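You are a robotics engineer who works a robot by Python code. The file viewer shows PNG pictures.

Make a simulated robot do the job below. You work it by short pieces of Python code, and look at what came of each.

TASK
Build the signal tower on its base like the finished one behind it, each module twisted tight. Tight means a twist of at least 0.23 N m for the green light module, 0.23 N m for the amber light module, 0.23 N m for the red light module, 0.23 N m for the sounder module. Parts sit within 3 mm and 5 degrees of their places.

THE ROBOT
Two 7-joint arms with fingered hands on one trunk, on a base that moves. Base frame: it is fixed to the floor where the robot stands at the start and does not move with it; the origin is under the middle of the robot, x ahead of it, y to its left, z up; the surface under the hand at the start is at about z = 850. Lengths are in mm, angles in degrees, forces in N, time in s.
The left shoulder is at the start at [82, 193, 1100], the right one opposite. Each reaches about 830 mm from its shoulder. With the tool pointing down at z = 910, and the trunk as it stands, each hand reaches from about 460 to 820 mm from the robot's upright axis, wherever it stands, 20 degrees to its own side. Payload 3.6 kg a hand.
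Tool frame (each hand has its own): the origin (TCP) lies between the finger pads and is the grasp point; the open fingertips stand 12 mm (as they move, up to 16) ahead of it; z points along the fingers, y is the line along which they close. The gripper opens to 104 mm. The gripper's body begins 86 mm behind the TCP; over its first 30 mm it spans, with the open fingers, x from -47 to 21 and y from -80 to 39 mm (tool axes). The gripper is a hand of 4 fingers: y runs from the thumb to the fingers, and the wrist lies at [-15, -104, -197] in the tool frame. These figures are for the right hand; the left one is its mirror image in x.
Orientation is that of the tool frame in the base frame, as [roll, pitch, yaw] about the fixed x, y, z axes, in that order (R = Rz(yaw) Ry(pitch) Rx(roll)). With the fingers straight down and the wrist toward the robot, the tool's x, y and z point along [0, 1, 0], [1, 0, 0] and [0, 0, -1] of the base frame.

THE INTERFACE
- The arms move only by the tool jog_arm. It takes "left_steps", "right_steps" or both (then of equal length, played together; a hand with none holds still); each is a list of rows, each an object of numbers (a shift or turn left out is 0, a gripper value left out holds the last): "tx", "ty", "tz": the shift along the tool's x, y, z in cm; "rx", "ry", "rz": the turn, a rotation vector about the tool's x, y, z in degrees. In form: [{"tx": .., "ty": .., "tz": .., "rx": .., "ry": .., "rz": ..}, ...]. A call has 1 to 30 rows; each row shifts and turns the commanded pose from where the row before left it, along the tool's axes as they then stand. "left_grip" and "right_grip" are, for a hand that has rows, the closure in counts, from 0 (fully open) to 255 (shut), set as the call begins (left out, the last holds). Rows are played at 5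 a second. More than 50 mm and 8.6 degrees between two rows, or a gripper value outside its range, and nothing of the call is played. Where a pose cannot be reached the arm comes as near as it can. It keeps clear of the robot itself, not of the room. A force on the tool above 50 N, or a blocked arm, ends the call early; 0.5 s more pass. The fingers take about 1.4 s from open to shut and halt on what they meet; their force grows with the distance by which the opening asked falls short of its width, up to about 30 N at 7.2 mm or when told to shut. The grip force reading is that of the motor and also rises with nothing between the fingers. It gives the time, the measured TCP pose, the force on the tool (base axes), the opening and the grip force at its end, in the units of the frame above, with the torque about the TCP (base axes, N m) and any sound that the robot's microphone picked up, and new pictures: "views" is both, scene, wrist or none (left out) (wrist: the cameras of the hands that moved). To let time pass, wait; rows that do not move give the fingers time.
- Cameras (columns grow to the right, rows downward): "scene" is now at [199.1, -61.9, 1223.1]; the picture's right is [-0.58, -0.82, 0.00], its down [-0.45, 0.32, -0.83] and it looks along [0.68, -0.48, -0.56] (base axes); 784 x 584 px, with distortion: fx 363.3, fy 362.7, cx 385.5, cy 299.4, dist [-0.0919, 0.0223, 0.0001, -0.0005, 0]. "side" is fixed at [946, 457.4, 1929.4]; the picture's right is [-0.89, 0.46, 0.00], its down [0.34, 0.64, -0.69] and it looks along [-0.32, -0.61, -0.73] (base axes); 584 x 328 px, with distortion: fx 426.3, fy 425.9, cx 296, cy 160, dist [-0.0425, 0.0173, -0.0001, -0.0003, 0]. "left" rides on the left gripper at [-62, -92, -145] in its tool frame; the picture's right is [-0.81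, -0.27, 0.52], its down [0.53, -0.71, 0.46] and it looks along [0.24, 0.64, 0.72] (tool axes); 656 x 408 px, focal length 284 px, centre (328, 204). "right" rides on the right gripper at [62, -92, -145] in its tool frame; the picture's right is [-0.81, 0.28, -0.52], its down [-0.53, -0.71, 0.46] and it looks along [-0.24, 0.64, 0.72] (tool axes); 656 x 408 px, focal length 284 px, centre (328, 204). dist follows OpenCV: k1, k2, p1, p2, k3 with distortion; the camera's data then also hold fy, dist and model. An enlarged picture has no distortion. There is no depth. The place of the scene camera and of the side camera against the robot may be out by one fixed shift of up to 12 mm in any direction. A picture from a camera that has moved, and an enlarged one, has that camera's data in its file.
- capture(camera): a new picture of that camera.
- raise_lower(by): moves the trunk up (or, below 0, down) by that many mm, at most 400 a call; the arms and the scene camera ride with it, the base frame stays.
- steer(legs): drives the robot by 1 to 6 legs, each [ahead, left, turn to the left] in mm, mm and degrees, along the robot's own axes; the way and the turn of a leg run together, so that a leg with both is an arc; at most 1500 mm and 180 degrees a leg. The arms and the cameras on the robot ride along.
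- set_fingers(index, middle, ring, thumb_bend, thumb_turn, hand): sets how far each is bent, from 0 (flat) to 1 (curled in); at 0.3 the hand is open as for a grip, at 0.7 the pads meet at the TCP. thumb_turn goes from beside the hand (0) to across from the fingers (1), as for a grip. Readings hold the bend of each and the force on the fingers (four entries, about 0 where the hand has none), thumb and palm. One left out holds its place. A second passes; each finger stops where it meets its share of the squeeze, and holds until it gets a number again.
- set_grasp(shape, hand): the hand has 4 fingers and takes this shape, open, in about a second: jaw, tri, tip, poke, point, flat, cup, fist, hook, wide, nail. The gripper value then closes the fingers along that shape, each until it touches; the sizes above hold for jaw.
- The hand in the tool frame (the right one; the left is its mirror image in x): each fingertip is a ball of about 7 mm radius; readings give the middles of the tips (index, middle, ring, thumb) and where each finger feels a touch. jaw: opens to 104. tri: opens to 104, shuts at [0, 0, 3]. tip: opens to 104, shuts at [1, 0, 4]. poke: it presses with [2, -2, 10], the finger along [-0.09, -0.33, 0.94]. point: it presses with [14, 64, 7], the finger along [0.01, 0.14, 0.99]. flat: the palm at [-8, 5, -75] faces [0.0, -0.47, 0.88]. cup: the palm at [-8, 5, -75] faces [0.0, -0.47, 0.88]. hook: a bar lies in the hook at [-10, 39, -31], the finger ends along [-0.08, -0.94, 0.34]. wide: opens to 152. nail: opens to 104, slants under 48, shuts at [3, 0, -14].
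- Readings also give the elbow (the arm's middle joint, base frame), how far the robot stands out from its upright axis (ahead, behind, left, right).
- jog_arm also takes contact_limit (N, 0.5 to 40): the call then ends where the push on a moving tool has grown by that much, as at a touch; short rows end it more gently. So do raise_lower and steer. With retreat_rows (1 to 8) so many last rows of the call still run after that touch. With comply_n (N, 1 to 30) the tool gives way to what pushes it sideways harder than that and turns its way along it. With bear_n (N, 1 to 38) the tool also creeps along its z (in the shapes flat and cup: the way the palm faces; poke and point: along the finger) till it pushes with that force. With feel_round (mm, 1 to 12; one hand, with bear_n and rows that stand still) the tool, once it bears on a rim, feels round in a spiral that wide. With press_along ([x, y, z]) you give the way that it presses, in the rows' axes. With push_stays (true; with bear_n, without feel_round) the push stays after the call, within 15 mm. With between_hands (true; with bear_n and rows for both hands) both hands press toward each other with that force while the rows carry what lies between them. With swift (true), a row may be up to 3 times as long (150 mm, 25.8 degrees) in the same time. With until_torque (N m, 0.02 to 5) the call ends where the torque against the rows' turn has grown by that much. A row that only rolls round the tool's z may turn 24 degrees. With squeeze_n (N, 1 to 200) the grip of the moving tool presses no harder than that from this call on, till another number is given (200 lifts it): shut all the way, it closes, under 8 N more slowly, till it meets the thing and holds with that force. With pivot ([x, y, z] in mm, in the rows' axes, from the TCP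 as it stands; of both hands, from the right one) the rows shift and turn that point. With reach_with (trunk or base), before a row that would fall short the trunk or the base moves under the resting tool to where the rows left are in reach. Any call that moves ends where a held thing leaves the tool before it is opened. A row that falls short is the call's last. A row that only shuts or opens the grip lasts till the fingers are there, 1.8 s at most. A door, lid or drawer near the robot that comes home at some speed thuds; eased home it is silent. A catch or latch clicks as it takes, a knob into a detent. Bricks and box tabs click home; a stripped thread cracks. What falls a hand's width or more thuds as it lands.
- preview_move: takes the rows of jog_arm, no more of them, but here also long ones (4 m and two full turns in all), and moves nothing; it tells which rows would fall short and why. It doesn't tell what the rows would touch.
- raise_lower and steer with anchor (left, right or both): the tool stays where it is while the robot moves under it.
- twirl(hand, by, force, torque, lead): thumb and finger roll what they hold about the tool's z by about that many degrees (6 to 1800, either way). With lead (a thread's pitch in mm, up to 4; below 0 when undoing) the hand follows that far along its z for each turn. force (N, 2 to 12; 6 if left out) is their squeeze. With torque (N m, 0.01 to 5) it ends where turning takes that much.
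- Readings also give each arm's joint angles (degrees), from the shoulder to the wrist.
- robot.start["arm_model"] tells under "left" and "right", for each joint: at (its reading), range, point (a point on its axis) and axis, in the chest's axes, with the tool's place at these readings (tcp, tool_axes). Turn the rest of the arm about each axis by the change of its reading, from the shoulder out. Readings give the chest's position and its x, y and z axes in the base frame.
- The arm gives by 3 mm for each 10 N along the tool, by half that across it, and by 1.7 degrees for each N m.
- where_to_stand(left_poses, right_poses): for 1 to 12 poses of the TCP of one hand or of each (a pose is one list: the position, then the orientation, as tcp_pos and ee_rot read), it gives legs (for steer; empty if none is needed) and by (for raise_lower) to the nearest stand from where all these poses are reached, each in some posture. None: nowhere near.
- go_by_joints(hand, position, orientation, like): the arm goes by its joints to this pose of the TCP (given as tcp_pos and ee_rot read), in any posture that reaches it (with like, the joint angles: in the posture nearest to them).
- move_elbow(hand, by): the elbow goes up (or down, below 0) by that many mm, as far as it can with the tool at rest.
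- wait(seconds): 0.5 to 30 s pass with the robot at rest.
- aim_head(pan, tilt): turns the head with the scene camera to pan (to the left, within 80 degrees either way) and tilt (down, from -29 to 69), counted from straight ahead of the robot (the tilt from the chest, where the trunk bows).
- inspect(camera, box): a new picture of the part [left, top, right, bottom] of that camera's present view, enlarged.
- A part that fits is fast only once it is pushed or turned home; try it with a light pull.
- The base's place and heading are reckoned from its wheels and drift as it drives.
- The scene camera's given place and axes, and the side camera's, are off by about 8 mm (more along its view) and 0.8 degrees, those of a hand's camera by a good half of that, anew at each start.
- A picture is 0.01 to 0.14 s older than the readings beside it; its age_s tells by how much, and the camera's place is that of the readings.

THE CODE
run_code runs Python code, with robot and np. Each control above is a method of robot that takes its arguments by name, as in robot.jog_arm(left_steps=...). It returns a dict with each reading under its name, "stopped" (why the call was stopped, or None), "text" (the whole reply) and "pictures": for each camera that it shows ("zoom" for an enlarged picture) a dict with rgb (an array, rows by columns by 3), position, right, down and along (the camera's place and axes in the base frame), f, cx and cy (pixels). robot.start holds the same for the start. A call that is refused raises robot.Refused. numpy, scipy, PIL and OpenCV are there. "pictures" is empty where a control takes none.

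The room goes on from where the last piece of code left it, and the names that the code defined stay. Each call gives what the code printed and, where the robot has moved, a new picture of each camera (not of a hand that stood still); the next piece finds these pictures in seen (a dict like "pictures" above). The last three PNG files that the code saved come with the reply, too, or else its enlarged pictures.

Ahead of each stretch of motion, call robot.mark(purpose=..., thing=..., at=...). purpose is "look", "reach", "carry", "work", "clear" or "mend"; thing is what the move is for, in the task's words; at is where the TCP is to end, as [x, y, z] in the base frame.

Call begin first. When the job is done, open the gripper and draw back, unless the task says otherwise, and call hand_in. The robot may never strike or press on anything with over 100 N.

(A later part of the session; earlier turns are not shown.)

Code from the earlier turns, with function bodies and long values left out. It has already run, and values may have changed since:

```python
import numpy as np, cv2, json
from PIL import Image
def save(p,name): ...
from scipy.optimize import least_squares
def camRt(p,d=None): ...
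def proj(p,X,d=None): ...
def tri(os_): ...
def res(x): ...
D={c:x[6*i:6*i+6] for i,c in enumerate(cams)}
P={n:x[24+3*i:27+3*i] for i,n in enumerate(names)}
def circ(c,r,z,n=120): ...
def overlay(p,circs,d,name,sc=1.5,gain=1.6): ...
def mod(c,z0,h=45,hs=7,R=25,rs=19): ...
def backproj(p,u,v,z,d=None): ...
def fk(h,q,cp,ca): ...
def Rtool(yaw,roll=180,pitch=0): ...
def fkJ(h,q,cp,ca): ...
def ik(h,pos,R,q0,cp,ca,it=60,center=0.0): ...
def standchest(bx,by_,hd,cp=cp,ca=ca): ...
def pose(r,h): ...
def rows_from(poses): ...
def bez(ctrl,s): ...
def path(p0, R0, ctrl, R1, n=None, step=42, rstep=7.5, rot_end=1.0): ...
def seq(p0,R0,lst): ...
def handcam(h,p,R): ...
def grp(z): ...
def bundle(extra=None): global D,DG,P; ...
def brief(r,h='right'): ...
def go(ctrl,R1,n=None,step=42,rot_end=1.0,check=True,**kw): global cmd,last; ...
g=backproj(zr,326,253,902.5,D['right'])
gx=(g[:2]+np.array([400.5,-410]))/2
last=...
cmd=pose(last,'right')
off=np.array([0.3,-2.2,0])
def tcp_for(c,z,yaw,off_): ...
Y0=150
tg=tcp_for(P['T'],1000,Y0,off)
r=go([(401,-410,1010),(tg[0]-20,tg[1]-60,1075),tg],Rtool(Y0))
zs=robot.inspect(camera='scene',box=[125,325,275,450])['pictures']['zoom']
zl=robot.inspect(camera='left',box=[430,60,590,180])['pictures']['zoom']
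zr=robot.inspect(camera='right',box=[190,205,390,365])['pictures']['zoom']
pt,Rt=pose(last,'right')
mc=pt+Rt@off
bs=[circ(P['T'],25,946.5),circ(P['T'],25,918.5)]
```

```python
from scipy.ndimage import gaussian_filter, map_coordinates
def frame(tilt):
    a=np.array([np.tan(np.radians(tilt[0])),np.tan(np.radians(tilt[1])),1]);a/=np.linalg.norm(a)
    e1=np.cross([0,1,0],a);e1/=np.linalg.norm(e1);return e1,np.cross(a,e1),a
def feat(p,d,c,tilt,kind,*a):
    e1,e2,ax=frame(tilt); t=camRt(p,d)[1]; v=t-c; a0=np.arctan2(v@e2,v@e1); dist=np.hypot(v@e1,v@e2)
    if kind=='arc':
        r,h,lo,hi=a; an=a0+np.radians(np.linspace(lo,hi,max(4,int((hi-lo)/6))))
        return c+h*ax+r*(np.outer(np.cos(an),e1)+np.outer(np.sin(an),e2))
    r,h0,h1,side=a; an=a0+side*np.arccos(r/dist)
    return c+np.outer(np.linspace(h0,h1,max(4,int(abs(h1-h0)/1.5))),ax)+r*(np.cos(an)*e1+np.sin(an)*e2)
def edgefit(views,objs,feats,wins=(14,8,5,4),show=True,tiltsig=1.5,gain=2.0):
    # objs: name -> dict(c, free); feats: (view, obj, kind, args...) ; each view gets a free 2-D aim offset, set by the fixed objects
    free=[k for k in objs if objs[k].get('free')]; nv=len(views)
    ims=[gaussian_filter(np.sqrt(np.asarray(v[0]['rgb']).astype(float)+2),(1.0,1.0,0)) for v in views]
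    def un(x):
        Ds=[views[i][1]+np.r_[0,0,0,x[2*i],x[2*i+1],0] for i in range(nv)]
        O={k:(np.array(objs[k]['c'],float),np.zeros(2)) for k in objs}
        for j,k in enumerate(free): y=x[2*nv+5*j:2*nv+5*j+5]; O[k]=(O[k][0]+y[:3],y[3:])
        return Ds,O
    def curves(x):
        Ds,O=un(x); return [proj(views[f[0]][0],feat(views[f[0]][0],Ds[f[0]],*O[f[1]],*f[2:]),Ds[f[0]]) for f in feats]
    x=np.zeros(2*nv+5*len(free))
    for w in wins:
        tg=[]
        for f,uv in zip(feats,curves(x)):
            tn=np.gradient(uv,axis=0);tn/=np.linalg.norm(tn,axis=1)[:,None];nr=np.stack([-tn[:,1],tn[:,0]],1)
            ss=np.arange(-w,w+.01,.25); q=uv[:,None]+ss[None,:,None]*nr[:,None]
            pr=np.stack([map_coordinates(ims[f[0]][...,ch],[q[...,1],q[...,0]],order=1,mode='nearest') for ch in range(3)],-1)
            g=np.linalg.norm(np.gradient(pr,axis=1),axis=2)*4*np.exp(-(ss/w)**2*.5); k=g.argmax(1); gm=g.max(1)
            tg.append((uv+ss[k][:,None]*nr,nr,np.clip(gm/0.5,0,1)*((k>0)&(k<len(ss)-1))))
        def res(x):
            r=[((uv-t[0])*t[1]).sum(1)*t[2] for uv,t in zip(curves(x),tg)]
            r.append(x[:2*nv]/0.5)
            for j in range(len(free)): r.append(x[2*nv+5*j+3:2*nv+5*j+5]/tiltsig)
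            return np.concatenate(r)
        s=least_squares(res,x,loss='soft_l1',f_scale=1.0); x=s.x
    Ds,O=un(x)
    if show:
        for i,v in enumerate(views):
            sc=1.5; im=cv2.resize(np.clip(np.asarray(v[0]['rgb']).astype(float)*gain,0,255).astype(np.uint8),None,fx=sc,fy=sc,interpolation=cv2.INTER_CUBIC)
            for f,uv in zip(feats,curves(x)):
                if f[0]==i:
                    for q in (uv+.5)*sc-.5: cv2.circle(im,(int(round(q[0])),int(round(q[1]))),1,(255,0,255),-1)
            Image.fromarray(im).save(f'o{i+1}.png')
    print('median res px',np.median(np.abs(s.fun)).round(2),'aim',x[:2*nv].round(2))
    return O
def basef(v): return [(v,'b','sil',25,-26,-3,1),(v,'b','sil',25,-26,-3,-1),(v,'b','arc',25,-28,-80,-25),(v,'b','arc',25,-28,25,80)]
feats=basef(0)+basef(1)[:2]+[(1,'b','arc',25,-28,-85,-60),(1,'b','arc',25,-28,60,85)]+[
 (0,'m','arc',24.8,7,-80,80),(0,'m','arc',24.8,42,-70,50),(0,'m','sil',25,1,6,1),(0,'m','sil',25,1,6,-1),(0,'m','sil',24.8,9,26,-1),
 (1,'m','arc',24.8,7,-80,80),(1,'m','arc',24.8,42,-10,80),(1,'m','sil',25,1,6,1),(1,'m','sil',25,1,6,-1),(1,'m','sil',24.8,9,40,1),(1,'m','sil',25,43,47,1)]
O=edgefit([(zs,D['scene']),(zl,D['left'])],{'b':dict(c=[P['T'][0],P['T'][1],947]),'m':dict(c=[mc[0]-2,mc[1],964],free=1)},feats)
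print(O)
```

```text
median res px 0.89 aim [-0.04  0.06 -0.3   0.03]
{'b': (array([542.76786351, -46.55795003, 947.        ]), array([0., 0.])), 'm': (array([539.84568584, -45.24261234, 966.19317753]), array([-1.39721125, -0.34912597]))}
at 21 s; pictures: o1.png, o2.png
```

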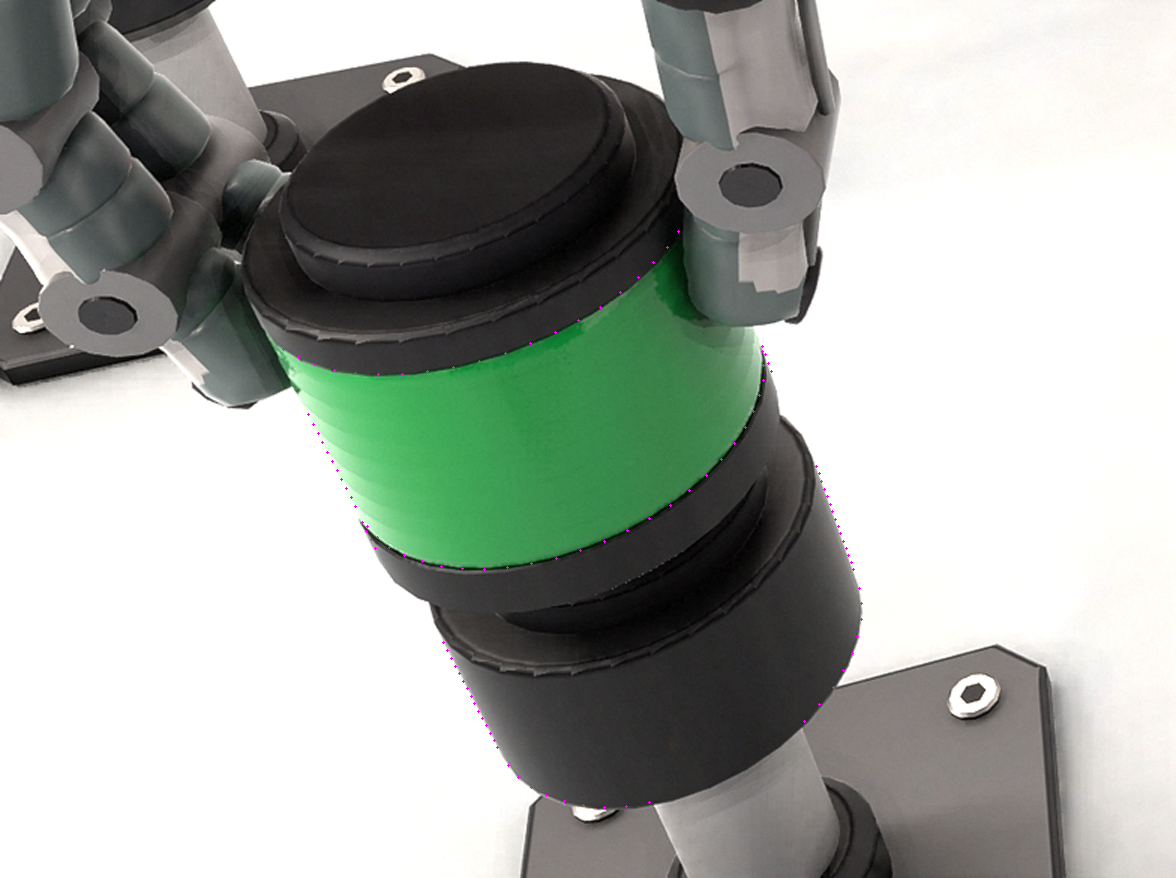

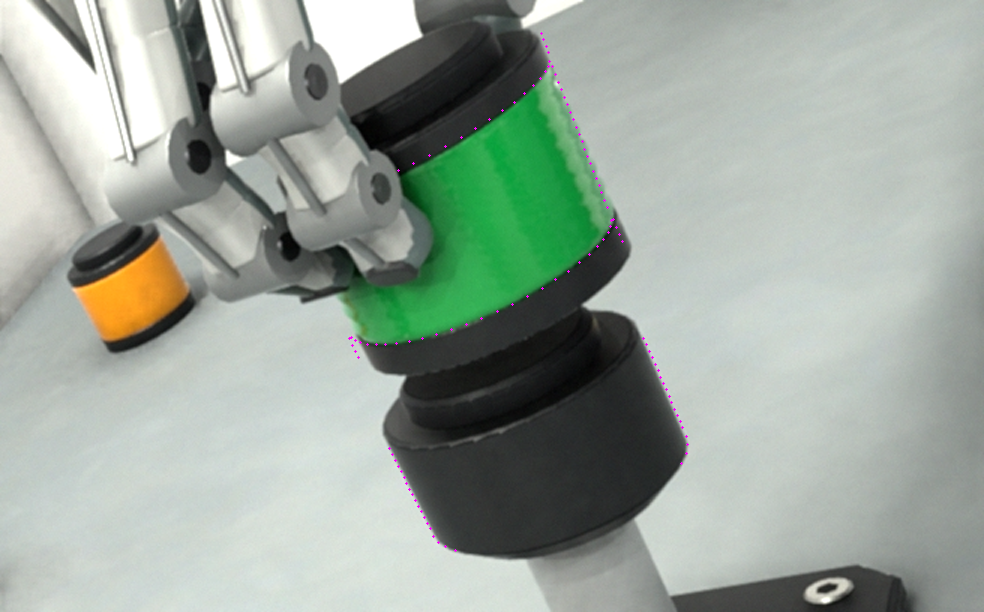

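```python
def mf(hi,rl=24.7,rr=24.9): return [
 (0,'m','arc',rl,7,-80,80),(0,'m','arc',rl,hi,-70,40),(0,'m','sil',rr,1,6,1),(0,'m','sil',rr,1,6,-1),(0,'m','sil',rr,hi+1,hi+5,-1),
 (1,'m','arc',rl,7,-80,80),(1,'m','arc',rl,hi,-5,80),(1,'m','sil',rr,1,6,1),(1,'m','sil',rr,1,6,-1),(1,'m','sil',rr,hi+1,hi+5,1),(1,'m','sil',rr,1.5,5.5,1),(1,'m','sil',rr,1.5,5.5,-1)]
def basef(v,r=24.9): return [(v,'b','sil',r,-26,-3,1),(v,'b','sil',r,-26,-3,-1)]+([(v,'b','arc',r,-28,-80,-25),(v,'b','arc',r,-28,25,80)] if v==0 else [(1,'b','arc',r,-28,-85,-50),(1,'b','arc',r,-28,50,85)])
for hi in (42,40,39,41):
    O=edgefit([(zs,D['scene']),(zl,D['left'])],{'b':dict(c=[P['T'][0],P['T'][1],947]),'m':dict(c=[539.3,-45.3,965.5],free=1)},basef(0)+basef(1)+mf(hi),wins=(8,6,4,3))
    print(hi,O['m'][0].round(2),O['m'][1].round(2))
```

```text
median res px 0.71 aim [-0.06  0.07 -0.38  0.07]
42 [539.13 -45.18 966.81] [-1.39 -0.45]
median res px 0.47 aim [-0.07  0.08 -0.35  0.05]
40 [538.49 -45.06 966.82] [ 1.06 -0.66]
median res px 0.59 aim [-0.08  0.08 -0.34  0.04]
39 [538.14 -45.06 966.83] [ 2.33 -0.64]
median res px 0.48 aim [-0.07  0.07 -0.35  0.06]
41 [538.89 -45.16 966.64] [-0.01 -0.46]
at 21 s; pictures: o1.png, o2.png
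```

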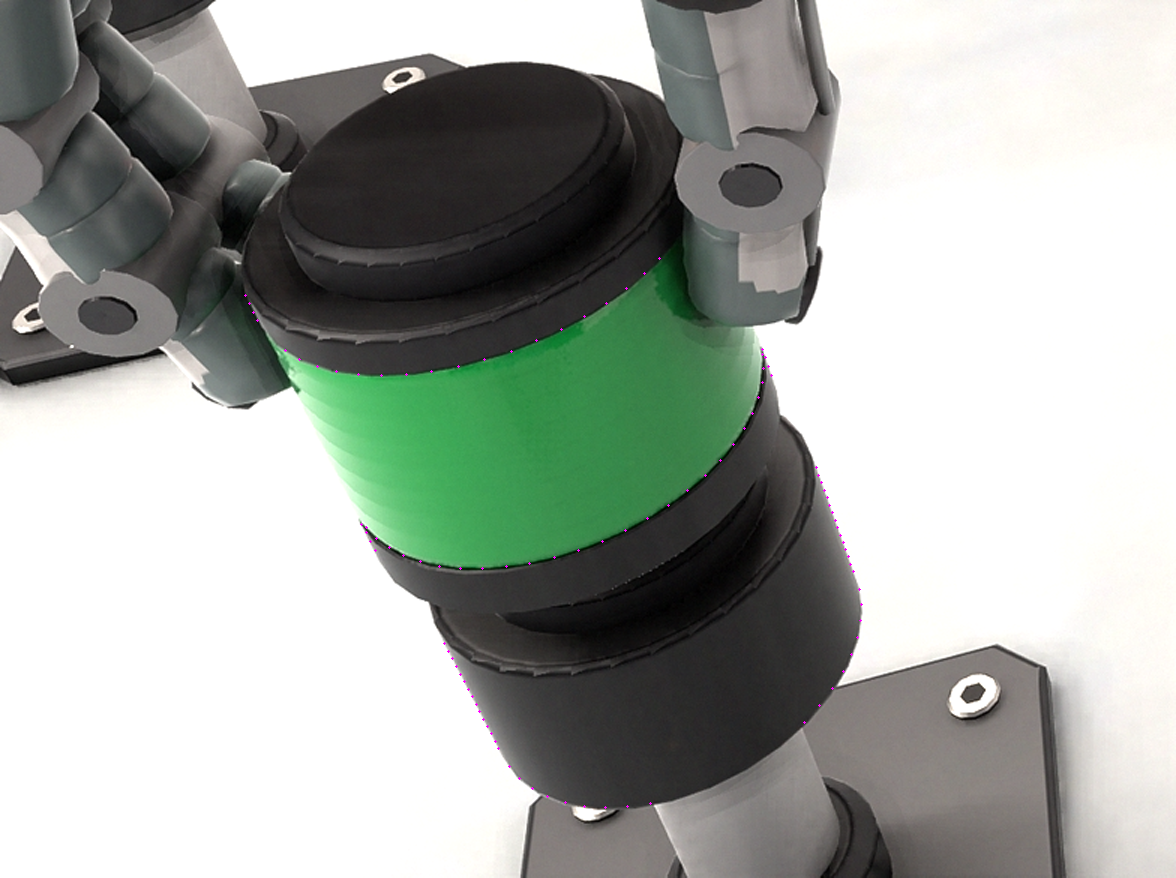

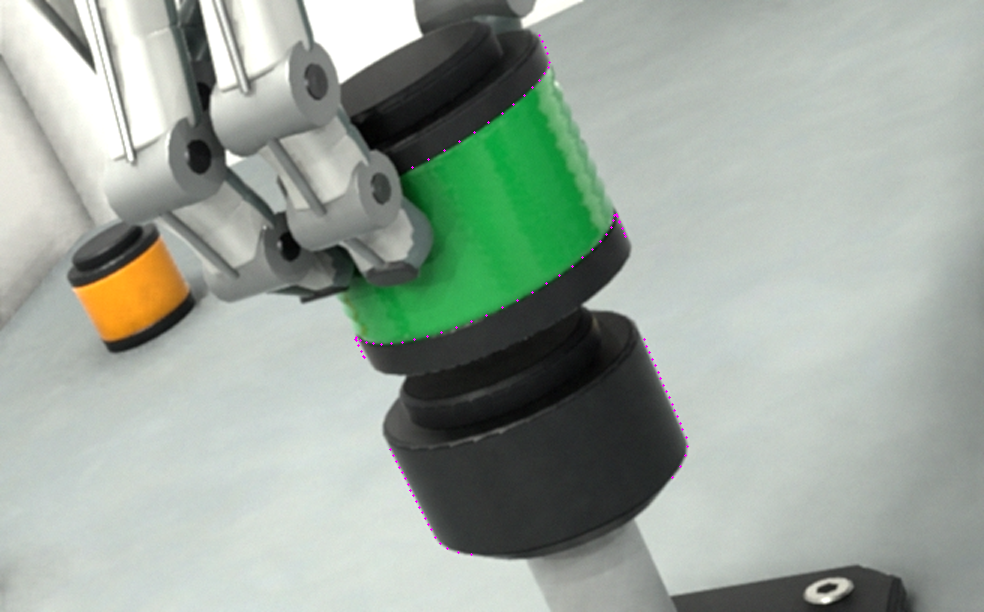

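```python
d=np.array([4.1,-1.45,0]); p0,R0=cmd
ps=[cmd,(p0+d*0.75+[0,0,-4],R0),(p0+d+[0,0,-8],R0)]+[(p0+d+[0,0,-z],R0) for z in (11,14,16,18,20)]
robot.mark(purpose='carry',thing='green light module',at=(p0+d+[0,0,-18]).tolist())
last=robot.jog_arm(right_steps=rows_from(ps),contact_limit=5); brief(last); print(last['right_touch'])
zs=robot.inspect(camera='scene',box=[125,325,275,450])['pictures']['zoom']
zl=robot.inspect(camera='left',box=[430,60,590,180])['pictures']['zoom']
```

```text
t 22.6 stopped stopped in row 7 (right hand): the force on the tool changed by as much as was asked; the commanded pose now lies on the row's line, as far along as the tool got
   tcp_pos [547.7, -47.2, 985.6]
   ee_rot [-179.9, -0.3, 150.0]
   contact_force [0.6, 0.5, 1.7]
   torque [0.0, -0.03, 0.03]
   finger_gap 37.6
   grasp_force 21.9
   finger forces [11.6, 11.5, 0.1, 0.1, 22.2, 0.1]
   fingertips [[9.0, 25.7, 3.6], [-9.3, 24.9, 4.2], [-25.4, -5.3, -64.6], [-0.4, -30.7, 2.7]]
   joint angles [103.4, 37.0, -49.0, 113.1, 80.7, -85.7, 8.0]
  > right joints allow a turn about the tool's z of: [190.0, -170.0]
  > stops so far: 1, the hardest at 56 N
  > stopped in row 7 (right hand): the force on the tool changed by as much as was asked; the commanded pose now lies on the row's line, as far along as the tool got
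[[7.8, 22.5, 3.7], [-6.8, 22.1, 3.6], None, [0.4, -27.3, 3.3]]
at 23 s; pictures: scene, right, side, 074_zoom.png, 075_zoom.png
```

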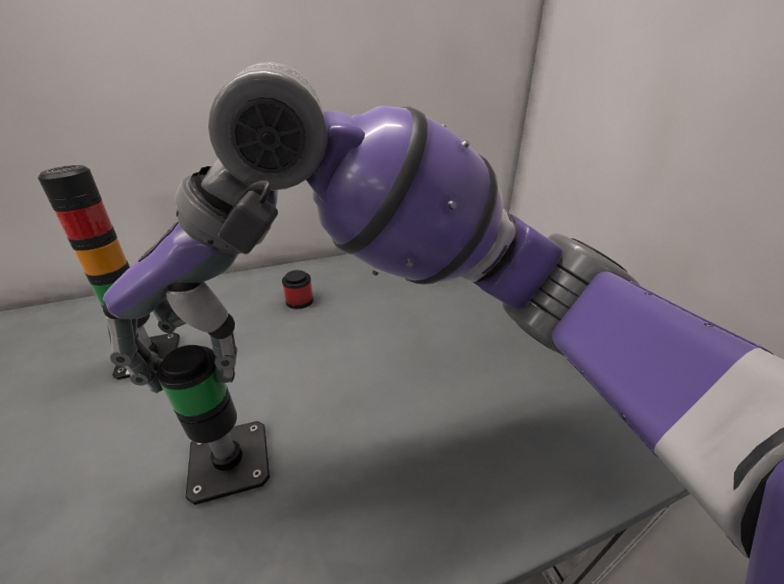

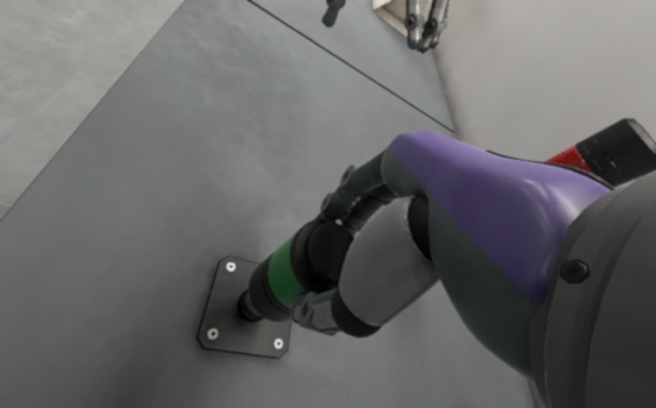

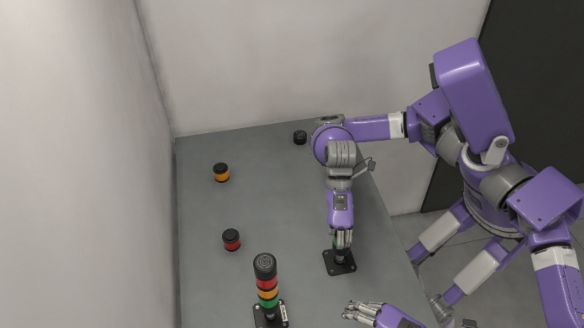

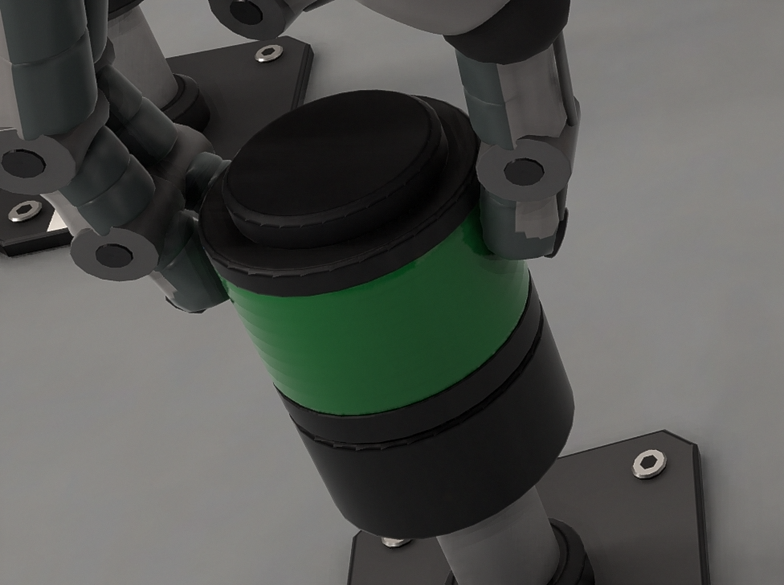

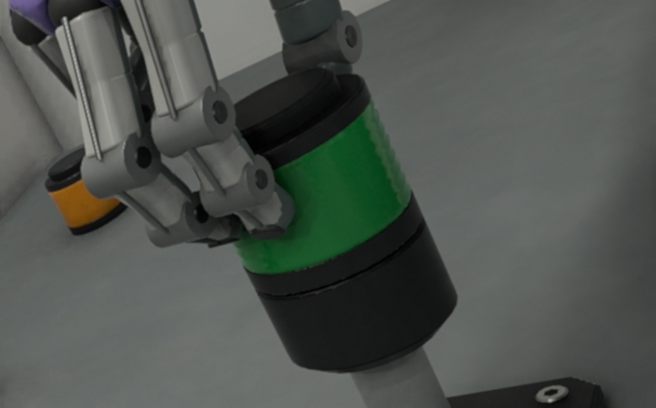

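```python
def gap_fit(hi=40.5,init=None,lower='b',zlow=947):
    pass
O=edgefit([(zs,D['scene']),(zl,D['left'])],{'b':dict(c=[P['T'][0],P['T'][1],947]),'m':dict(c=[542.8,-46.5,951],free=1)},basef(0)+basef(1)+mf(40.5),wins=(10,6,4,3),show=False)
print(O['m'])
robot.mark(purpose='work',thing='green light module',at=[546,-47,983])
last=robot.jog_arm(right_steps=[dict(rz=3.5)]*25,pivot=[0.5,-2.1,0],bear_n=5,until_torque=0.15); brief(last); print(last['right_touch'])
zs=robot.inspect(camera='scene',box=[125,325,275,450])['pictures']['zoom']
zl=robot.inspect(camera='left',box=[430,60,590,180])['pictures']['zoom']
```

```text
median res px 0.29 aim [-0.07  0.07 -0.36  0.05]
(array([542.9995797 , -46.58915771, 950.96501163]), array([-0.07957658, -0.06899087]))
t 28.2 stopped stopped in row 24 (right hand): the torque grew by the amount asked; the commanded pose is now the measured one
   tcp_pos [547.4, -47.8, 983.5]
   ee_rot [-179.9, 0.0, 71.4]
   contact_force [-0.2, 0.1, 0.8]
   torque [0.0, 0.01, 0.16]
   finger_gap 37.5
   grasp_force 21.9
   finger forces [11.5, 9.3, 0.0, 0.0, 21.8, 0.0]
   fingertips [[9.4, 24.6, 4.2], [-9.3, 24.9, 4.2], [-25.0, -3.9, -65.3], [-1.2, -32.7, 3.7]]
   joint angles [121.5, 26.5, -72.4, 119.6, 59.7, -115.8, 98.7]
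  > right joints allow a turn about the tool's z of: [110.0, -250.0]
  > stops so far: 1, the hardest at 56 N
  > stopped in row 24 (right hand): the torque grew by the amount asked; the commanded pose is now the measured one
[[8.5, 20.8, 4.0], [-7.6, 20.4, 3.8], None, [0.3, -27.4, 3.4]]
at 28 s; pictures: scene, right, side, 078_zoom.png, 079_zoom.png
```

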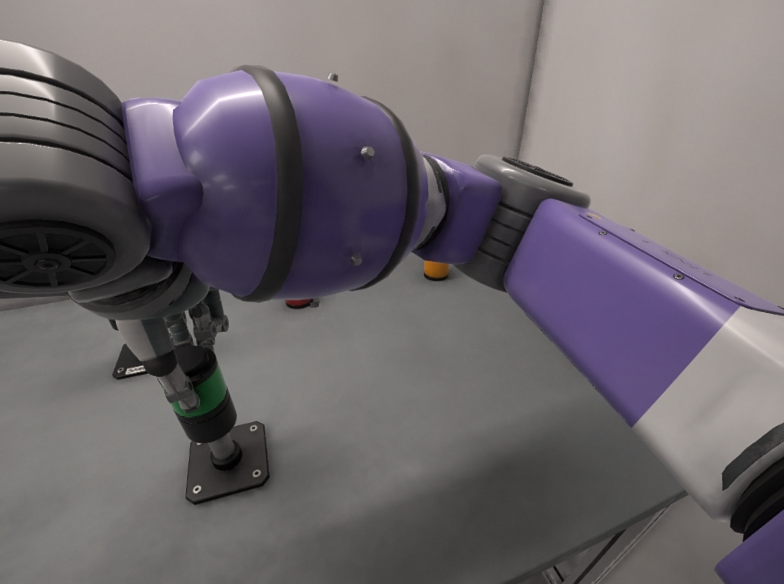

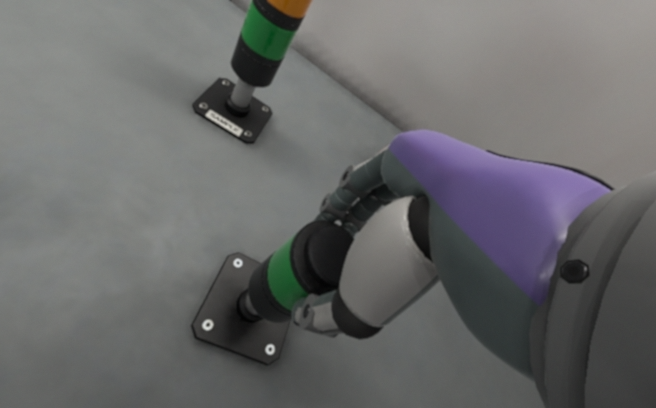

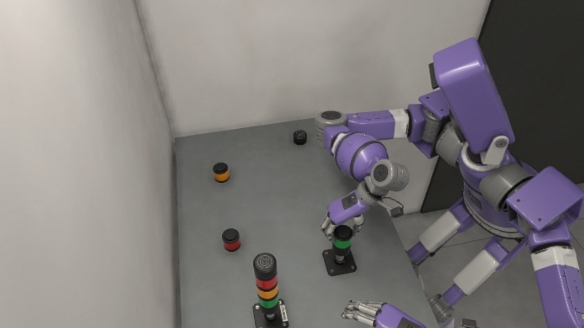

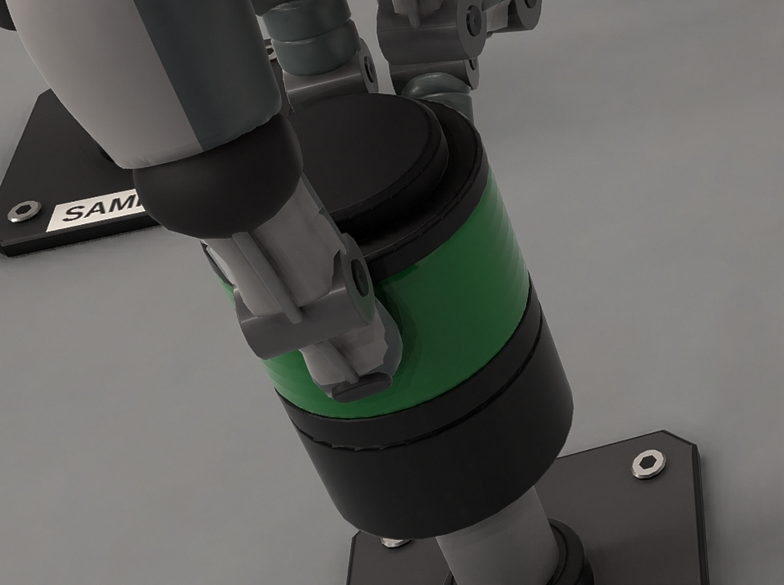

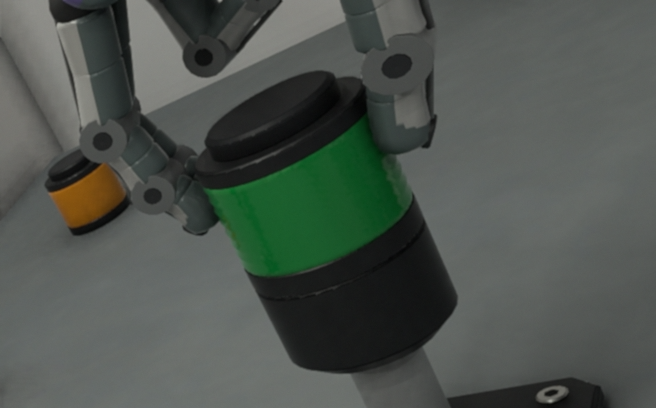

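```python
print(robot.preview_move(right_steps=[dict(rz=1.0)]*20)['text'])
last=robot.jog_arm(right_steps=[dict(rz=1.0)]*20,pivot=[0.3,-2.8,0],bear_n=4,until_torque=0.18); brief(last); print(last['right_touch'])
```

```text
every row is in reach
right fingertips at the last pose, as now bent (base frame): [[573.0, -57.0, 979.0], [562.0, -71.0, 979.0], [530.0, -65.0, 1048.0], [523.0, -29.0, 980.0]]
t 32.9 stopped stopped in row 15 (right hand): the torque grew by the amount asked; the commanded pose is now the measured one
   tcp_pos [546.6, -50.7, 984.7]
   ee_rot [179.9, 0.1, 59.1]
   contact_force [-0.8, -0.5, 0.4]
   torque [0.0, -0.01, 0.32]
   finger_gap 37.2
   grasp_force 22.5
   finger forces [12.5, 9.6, 0.0, 0.1, 22.5, 0.0]
   fingertips [[8.2, 26.1, 4.0], [-9.3, 24.9, 4.2], [-25.0, -3.9, -65.3], [1.4, -31.8, 2.2]]
   joint angles [130.0, 24.2, -81.8, 116.3, 67.2, -115.7, 114.3]
  > right joints allow a turn about the tool's z of: [100.0, -260.0]
  > stops so far: 1, the hardest at 56 N
  > stopped in row 15 (right hand): the torque grew by the amount asked; the commanded pose is now the measured one
[[6.8, 22.0, 3.9], [-6.8, 20.6, 4.0], None, [2.4, -26.6, 2.9]]
at 33 s; pictures: scene, right, side
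```

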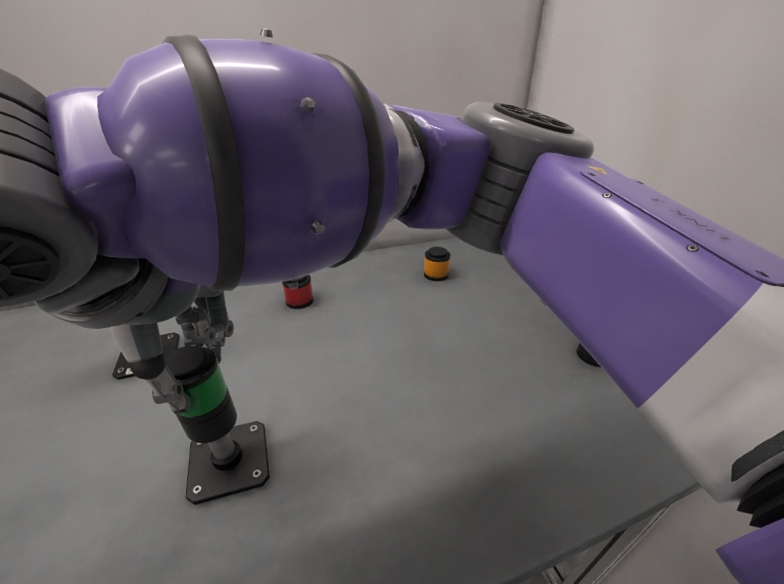

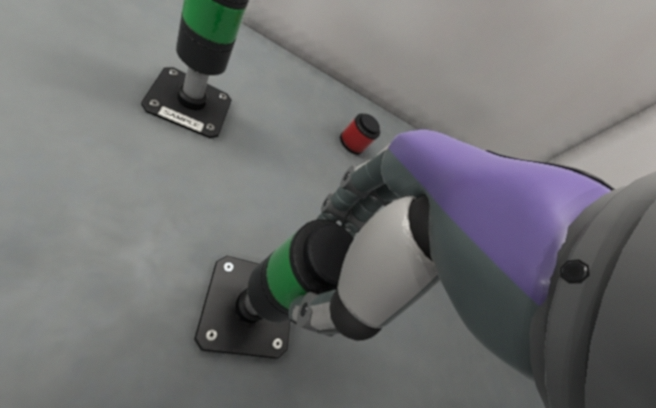

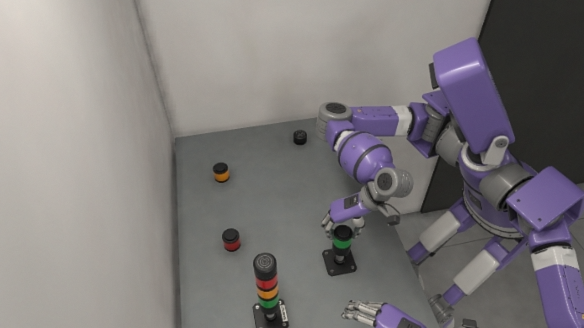

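```python
cmd=pose(last,'right'); p0=cmd[0]
A_=P['Am']; tg=np.array([A_[0]+1,A_[1],926])
ps=path(cmd[0],cmd[1],[p0+[0,0,70],p0+[0,0,110],(tg[0],tg[1],1030),(tg[0],tg[1],990),tg],Rtool(70),step=44)
print(np.round([p for p,_ in ps]))
rw=[{}]+rows_from(ps)
pv=robot.preview_move(right_steps=rw)['text'];print(pv)
if pv.startswith('every'):
    robot.mark(purpose='clear',thing='green light module',at=p0.tolist())
    r=robot.jog_arm(right_steps=[{}],right_grip=50); brief(r)
    robot.mark(purpose='reach',thing='amber light module',at=tg.tolist())
    last=robot.jog_arm(right_steps=rw[1:]); cmd=ps[-1]; brief(last)
    zr=robot.inspect(camera='right',box=[200,170,420,330])['pictures']['zoom']
    overlay(zr,mod(A_,848.5,48,6),D['right'],'o1.png')
```

```text
[[ 547.  -51.  985.]
 [ 547.  -52. 1007.]
 [ 552.  -64. 1030.]
 [ 562.  -90. 1043.]
 [ 574. -120. 1049.]
 [ 587. -154. 1052.]
 [ 601. -189. 1051.]
 [ 616. -226. 1049.]
 [ 630. -263. 1045.]
 [ 645. -301. 1040.]
 [ 660. -338. 1033.]
 [ 674. -374. 1025.]
 [ 687. -408. 1015.]
 [ 700. -440. 1004.]
 [ 711. -468.  990.]
 [ 720. -491.  972.]
 [ 725. -503.  949.]
 [ 726. -505.  926.]]
every row is in reach
right fingertips at the last pose, as now bent (base frame): [[749.0, -506.0, 920.0], [742.0, -522.0, 920.0], [709.0, -527.0, 989.0], [692.0, -493.0, 921.0]]
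t 34.4 stopped None
   tcp_pos [547.0, -50.6, 984.5]
   ee_rot [180.0, 0.0, 58.5]
   contact_force [-0.3, -0.3, 0.5]
   torque [0.02, 0.0, -0.03]
   finger_gap 83.4
   grasp_force 0.0
   finger forces [0.0, 0.0, 0.0, 0.0, 0.1, 0.0]
   fingertips [[8.4, 49.8, 4.0], [-8.9, 49.5, 3.4], [-24.7, -6.9, -55.6], [0.4, -50.1, 3.3]]
   joint angles [129.9, 24.0, -81.8, 116.0, 67.3, -116.0, 114.7]
  > right joints allow a turn about the tool's z of: [100.0, -260.0]
  > stops so far: 1, the hardest at 56 N
t 38.2 stopped None
   tcp_pos [721.4, -505.7, 922.6]
   ee_rot [180.0, 0.0, 69.2]
   contact_force [0.1, 0.4, 0.9]
   torque [-0.04, 0.03, -0.01]
   finger_gap 83.5
   grasp_force 0.0
   finger forces [0.0, 0.1, 0.0, 0.0, 0.1, 0.0]
   fingertips [[8.4, 49.8, 4.0], [-8.9, 49.5, 3.4], [-24.7, -6.9, -55.6], [0.4, -50.1, 3.3]]
   joint angles [128.6, 58.4, -95.5, 56.7, 79.2, -56.5, 23.0]
  > right joints allow a turn about the tool's z of: [70.0, -30.0]
  > stops so far: 1, the hardest at 56 N
at 38 s; pictures: scene, right, side, o1.png
```

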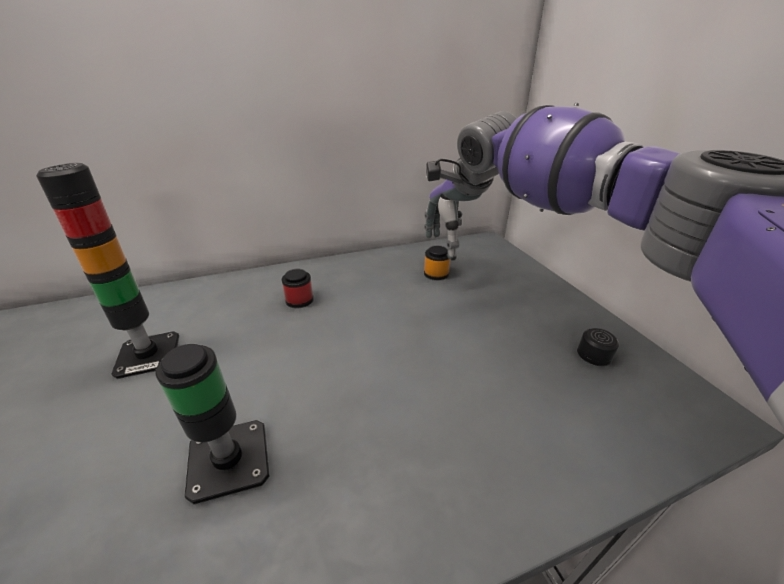

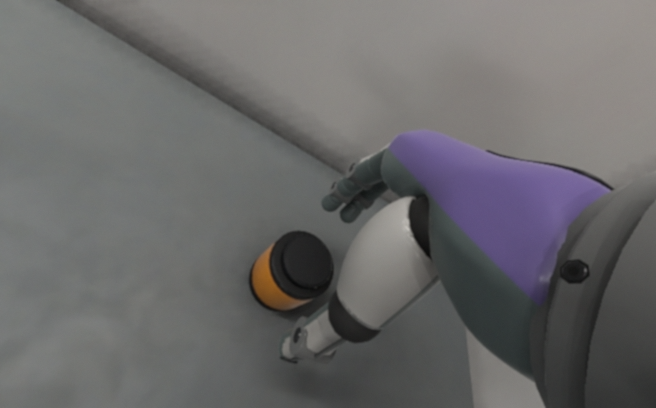

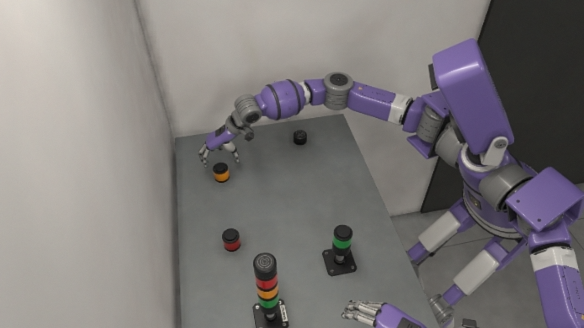

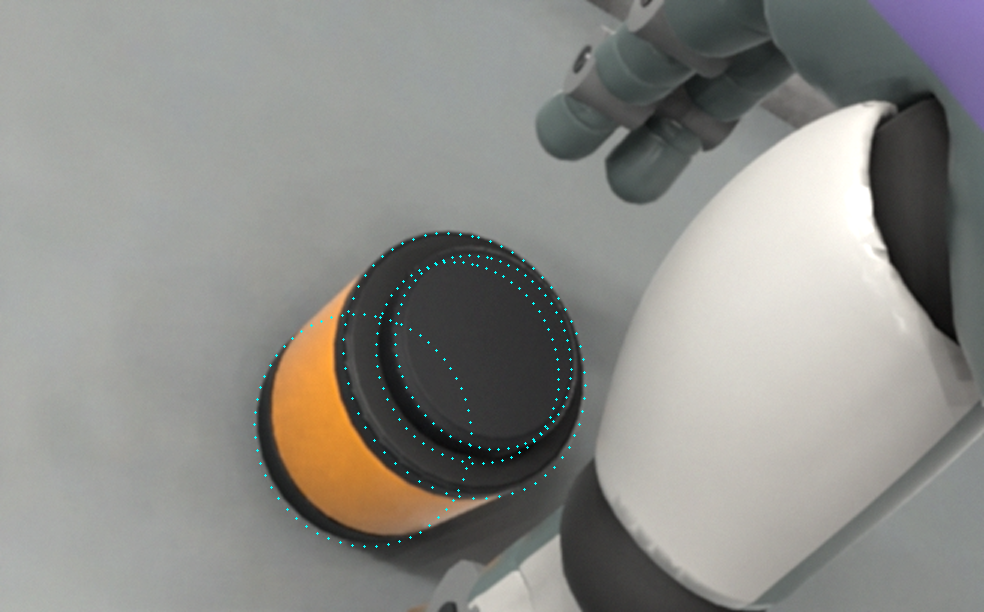

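```python
zs0=robot.inspect(camera='scene',box=[125,325,275,450])['pictures']['zoom']
zl0=robot.inspect(camera='left',box=[430,60,590,180])['pictures']['zoom']
O=edgefit([(zs0,D['scene']),(zl0,D['left'])],{'b':dict(c=[P['T'][0],P['T'][1],947]),'m':dict(c=[542.8,-46.5,950],free=1)},basef(0)+basef(1)+mf(40.5),wins=(10,6,4,3))
print(O['m'])
g=backproj(zr,489/1.5,343/1.5,902.5,D['right']);print(g)
cmd=pose(last,'right'); tg=tcp_for((g[:2]+P['Am'][:2])/2,885,70,[0.4,-2.1]);print(tg)
robot.mark(purpose='reach',thing='amber light module',at=tg.tolist())
r=go([(tg[0],tg[1],908),tg],Rtool(70),n=4,contact_limit=6)
if r and not r['stopped']:
    last=robot.jog_arm(right_steps=[{}],right_grip=255,squeeze_n=22); brief(last); print(last['right_touch'])
```

```text
median res px 0.45 aim [-0.08  0.07 -0.37  0.06]
(array([543.03102929, -46.59180538, 949.96711347]), array([-0.03231451, -0.09616715]))
[ 725.60613742 -505.42755451  902.5       ]
[ 726.92156    -506.24150096  885.        ]
t 40.2 stopped None
   tcp_pos [728.1, -505.1, 887.6]
   ee_rot [-179.9, 0.0, 70.2]
   contact_force [0.2, 0.5, 0.3]
   torque [0.0, 0.0, 0.0]
   finger_gap 83.5
   grasp_force 0.0
   finger forces [0.1, 0.0, 0.0, 0.1, 0.0, 0.1]
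   fingertips [[8.4, 49.8, 4.0], [-8.9, 49.5, 3.4], [-24.7, -6.9, -55.6], [0.4, -50.1, 3.3]]
   joint angles [123.7, 56.8, -94.6, 53.5, 80.2, -52.1, 21.0]
  > right joints allow a turn about the tool's z of: [60.0, -30.0]
  > stops so far: 1, the hardest at 56 N
t 42.1 stopped None
   tcp_pos [727.9, -505.5, 887.9]
   ee_rot [180.0, 0.0, 70.1]
   contact_force [1.5, 0.3, 0.4]
   torque [0.01, 0.04, -0.02]
   finger_gap 46.4
   grasp_force 19.4
   finger forces [1.2, 0.0, 0.0, 0.0, 1.3, 0.0]
   fingertips [[8.9, 27.9, 4.3], [-8.1, 28.7, 4.2], [-24.7, -6.9, -55.6], [0.0, -32.7, 2.9]]
   joint angles [123.7, 56.8, -94.6, 53.5, 80.1, -52.1, 21.1]
  > right joints allow a turn about the tool's z of: [60.0, -30.0]
  > stops so far: 1, the hardest at 56 N
[[7.9, 22.4, 4.3], None, None, [0.3, -26.2, 3.1]]
at 42 s; pictures: scene, right, side, o1.png, o2.png
```

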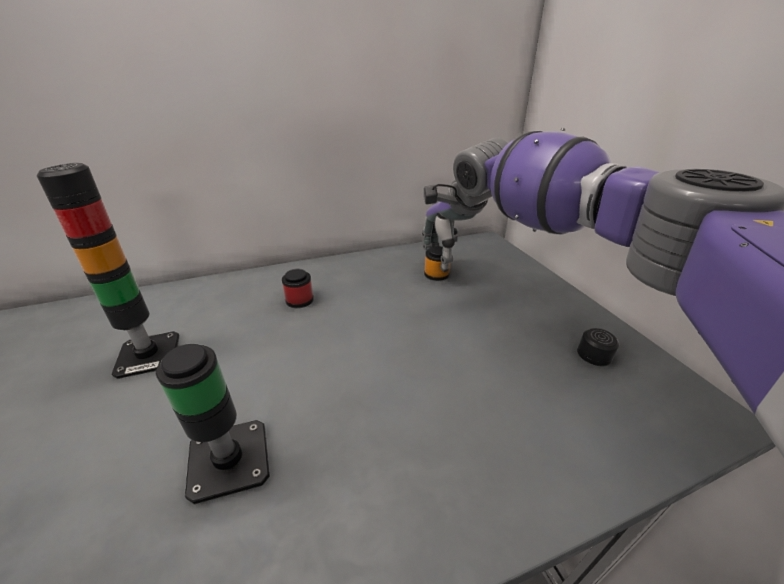

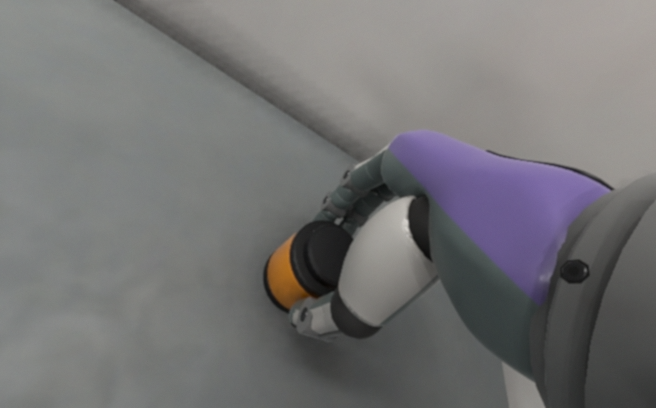

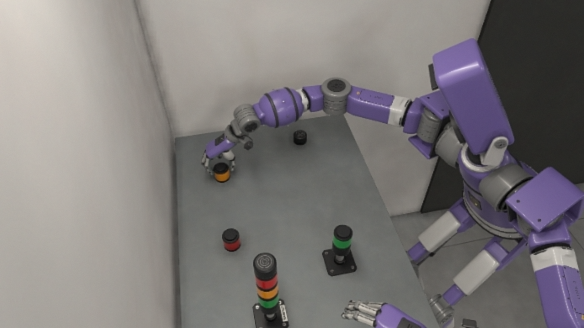

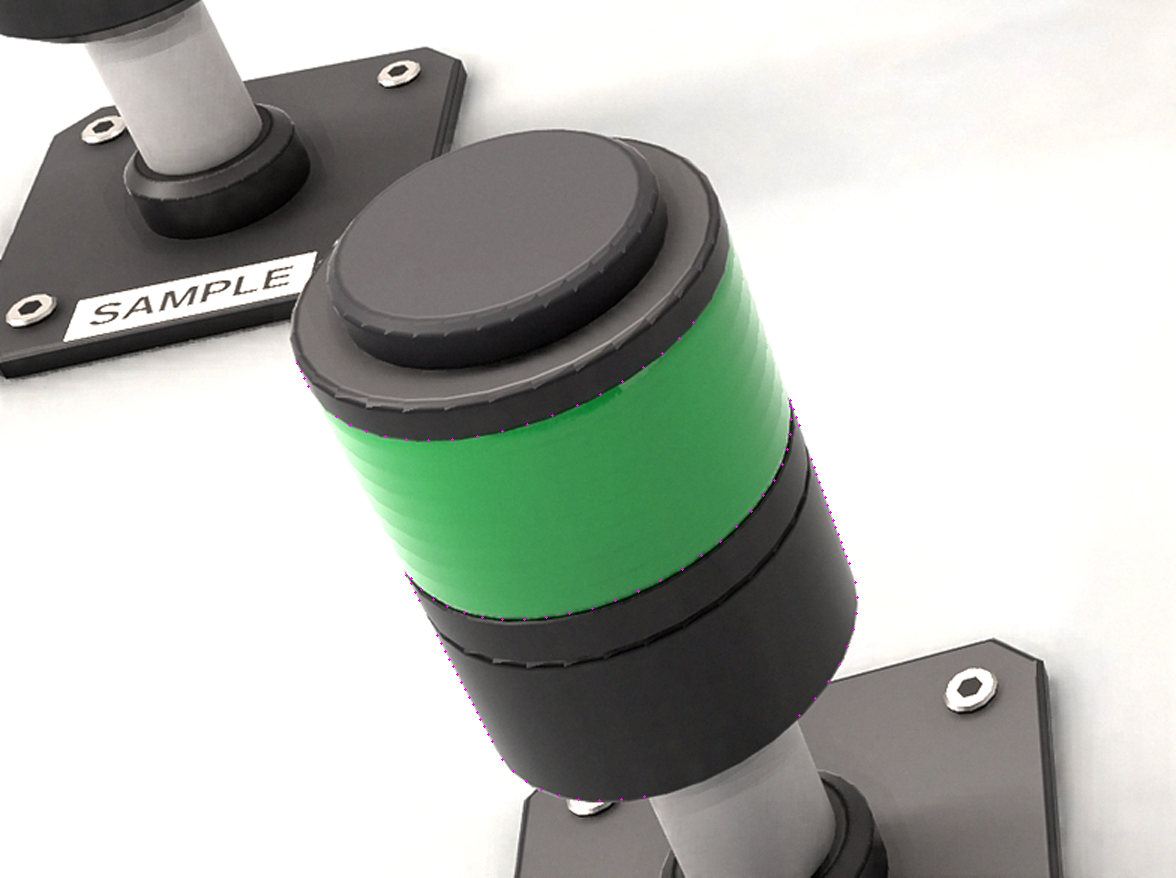

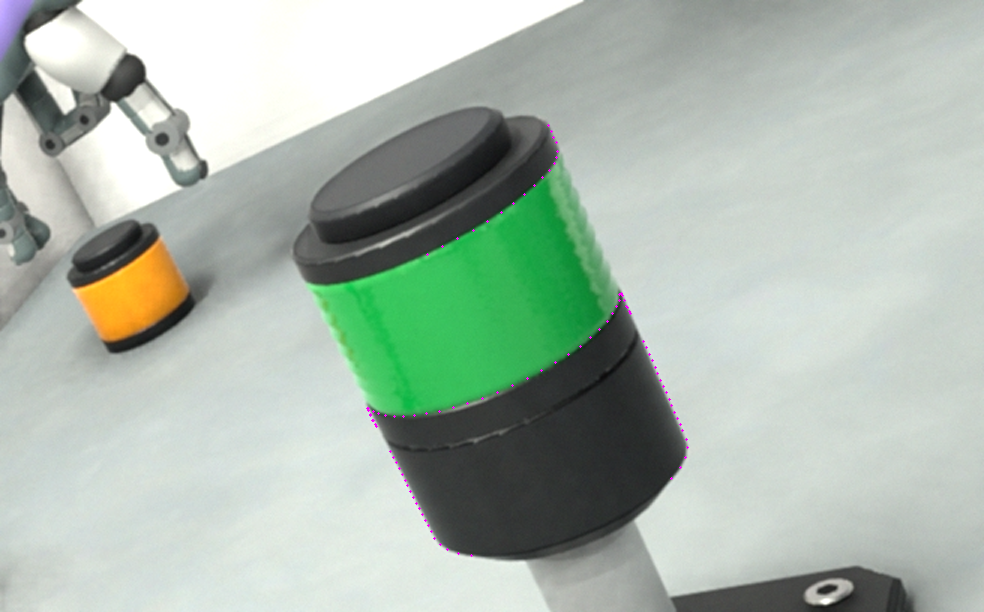

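```python
cmd=pose(last,'right'); AX=np.array([546.0,-48.6]); off=np.array([0.4,-2.1,0])
Y0=168; tg=tcp_for(AX,1051,Y0,off); p0=cmd[0]
pv=robot.preview_move(right_steps=seq(cmd[0],cmd[1],[(715,-480,980,80),(600,-200,1090,130),(*tg,Y0)]+[(*AX,1036,y) for y in (Y0,140,110,90,80,70,60)]))['text'];print(pv)
robot.mark(purpose='carry',thing='amber light module',at=tg.tolist())
r=go([p0+[0,0,90],(660,-380,1090),(tg[0]+10,tg[1]-60,1120),tg+[0,0,45],tg],Rtool(Y0),step=44)
print(last['right_touch'])
zs=robot.inspect(camera='scene',box=[95,265,275,450])['pictures']['zoom']
zl=robot.inspect(camera='left',box=[410,25,590,160])['pictures']['zoom']
```

```text
every row is in reach
right fingertips at the last pose, as now bent (base frame): [[573.0, -55.0, 1031.0], [565.0, -71.0, 1031.0], [526.0, -67.0, 1091.0], [516.0, -33.0, 1032.0]]
t 46.1 stopped None
   tcp_pos [544.2, -48.0, 1051.1]
   ee_rot [179.8, 0.1, 167.9]
   contact_force [0.2, 0.9, 0.8]
   torque [-0.03, 0.01, -0.02]
   finger_gap 39.8
   grasp_force 15.4
   finger forces [7.5, 7.8, 0.0, 0.1, 15.1, 0.0]
   fingertips [[8.9, 27.9, 4.3], [-9.0, 26.6, 4.1], [-25.5, -4.4, -65.5], [-0.7, -29.9, 3.7]]
   joint angles [134.4, 42.7, -79.0, 102.1, 113.0, -70.6, -16.1]
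  > right joints allow a turn about the tool's z of: [210.0, -130.0]
  > stops so far: 1, the hardest at 56 N
[[8.3, 22.8, 4.1], [-6.4, 23.1, 4.0], None, [0.4, -24.5, 2.9]]
at 46 s; pictures: scene, right, side, 098_zoom.png, 099_zoom.png
```

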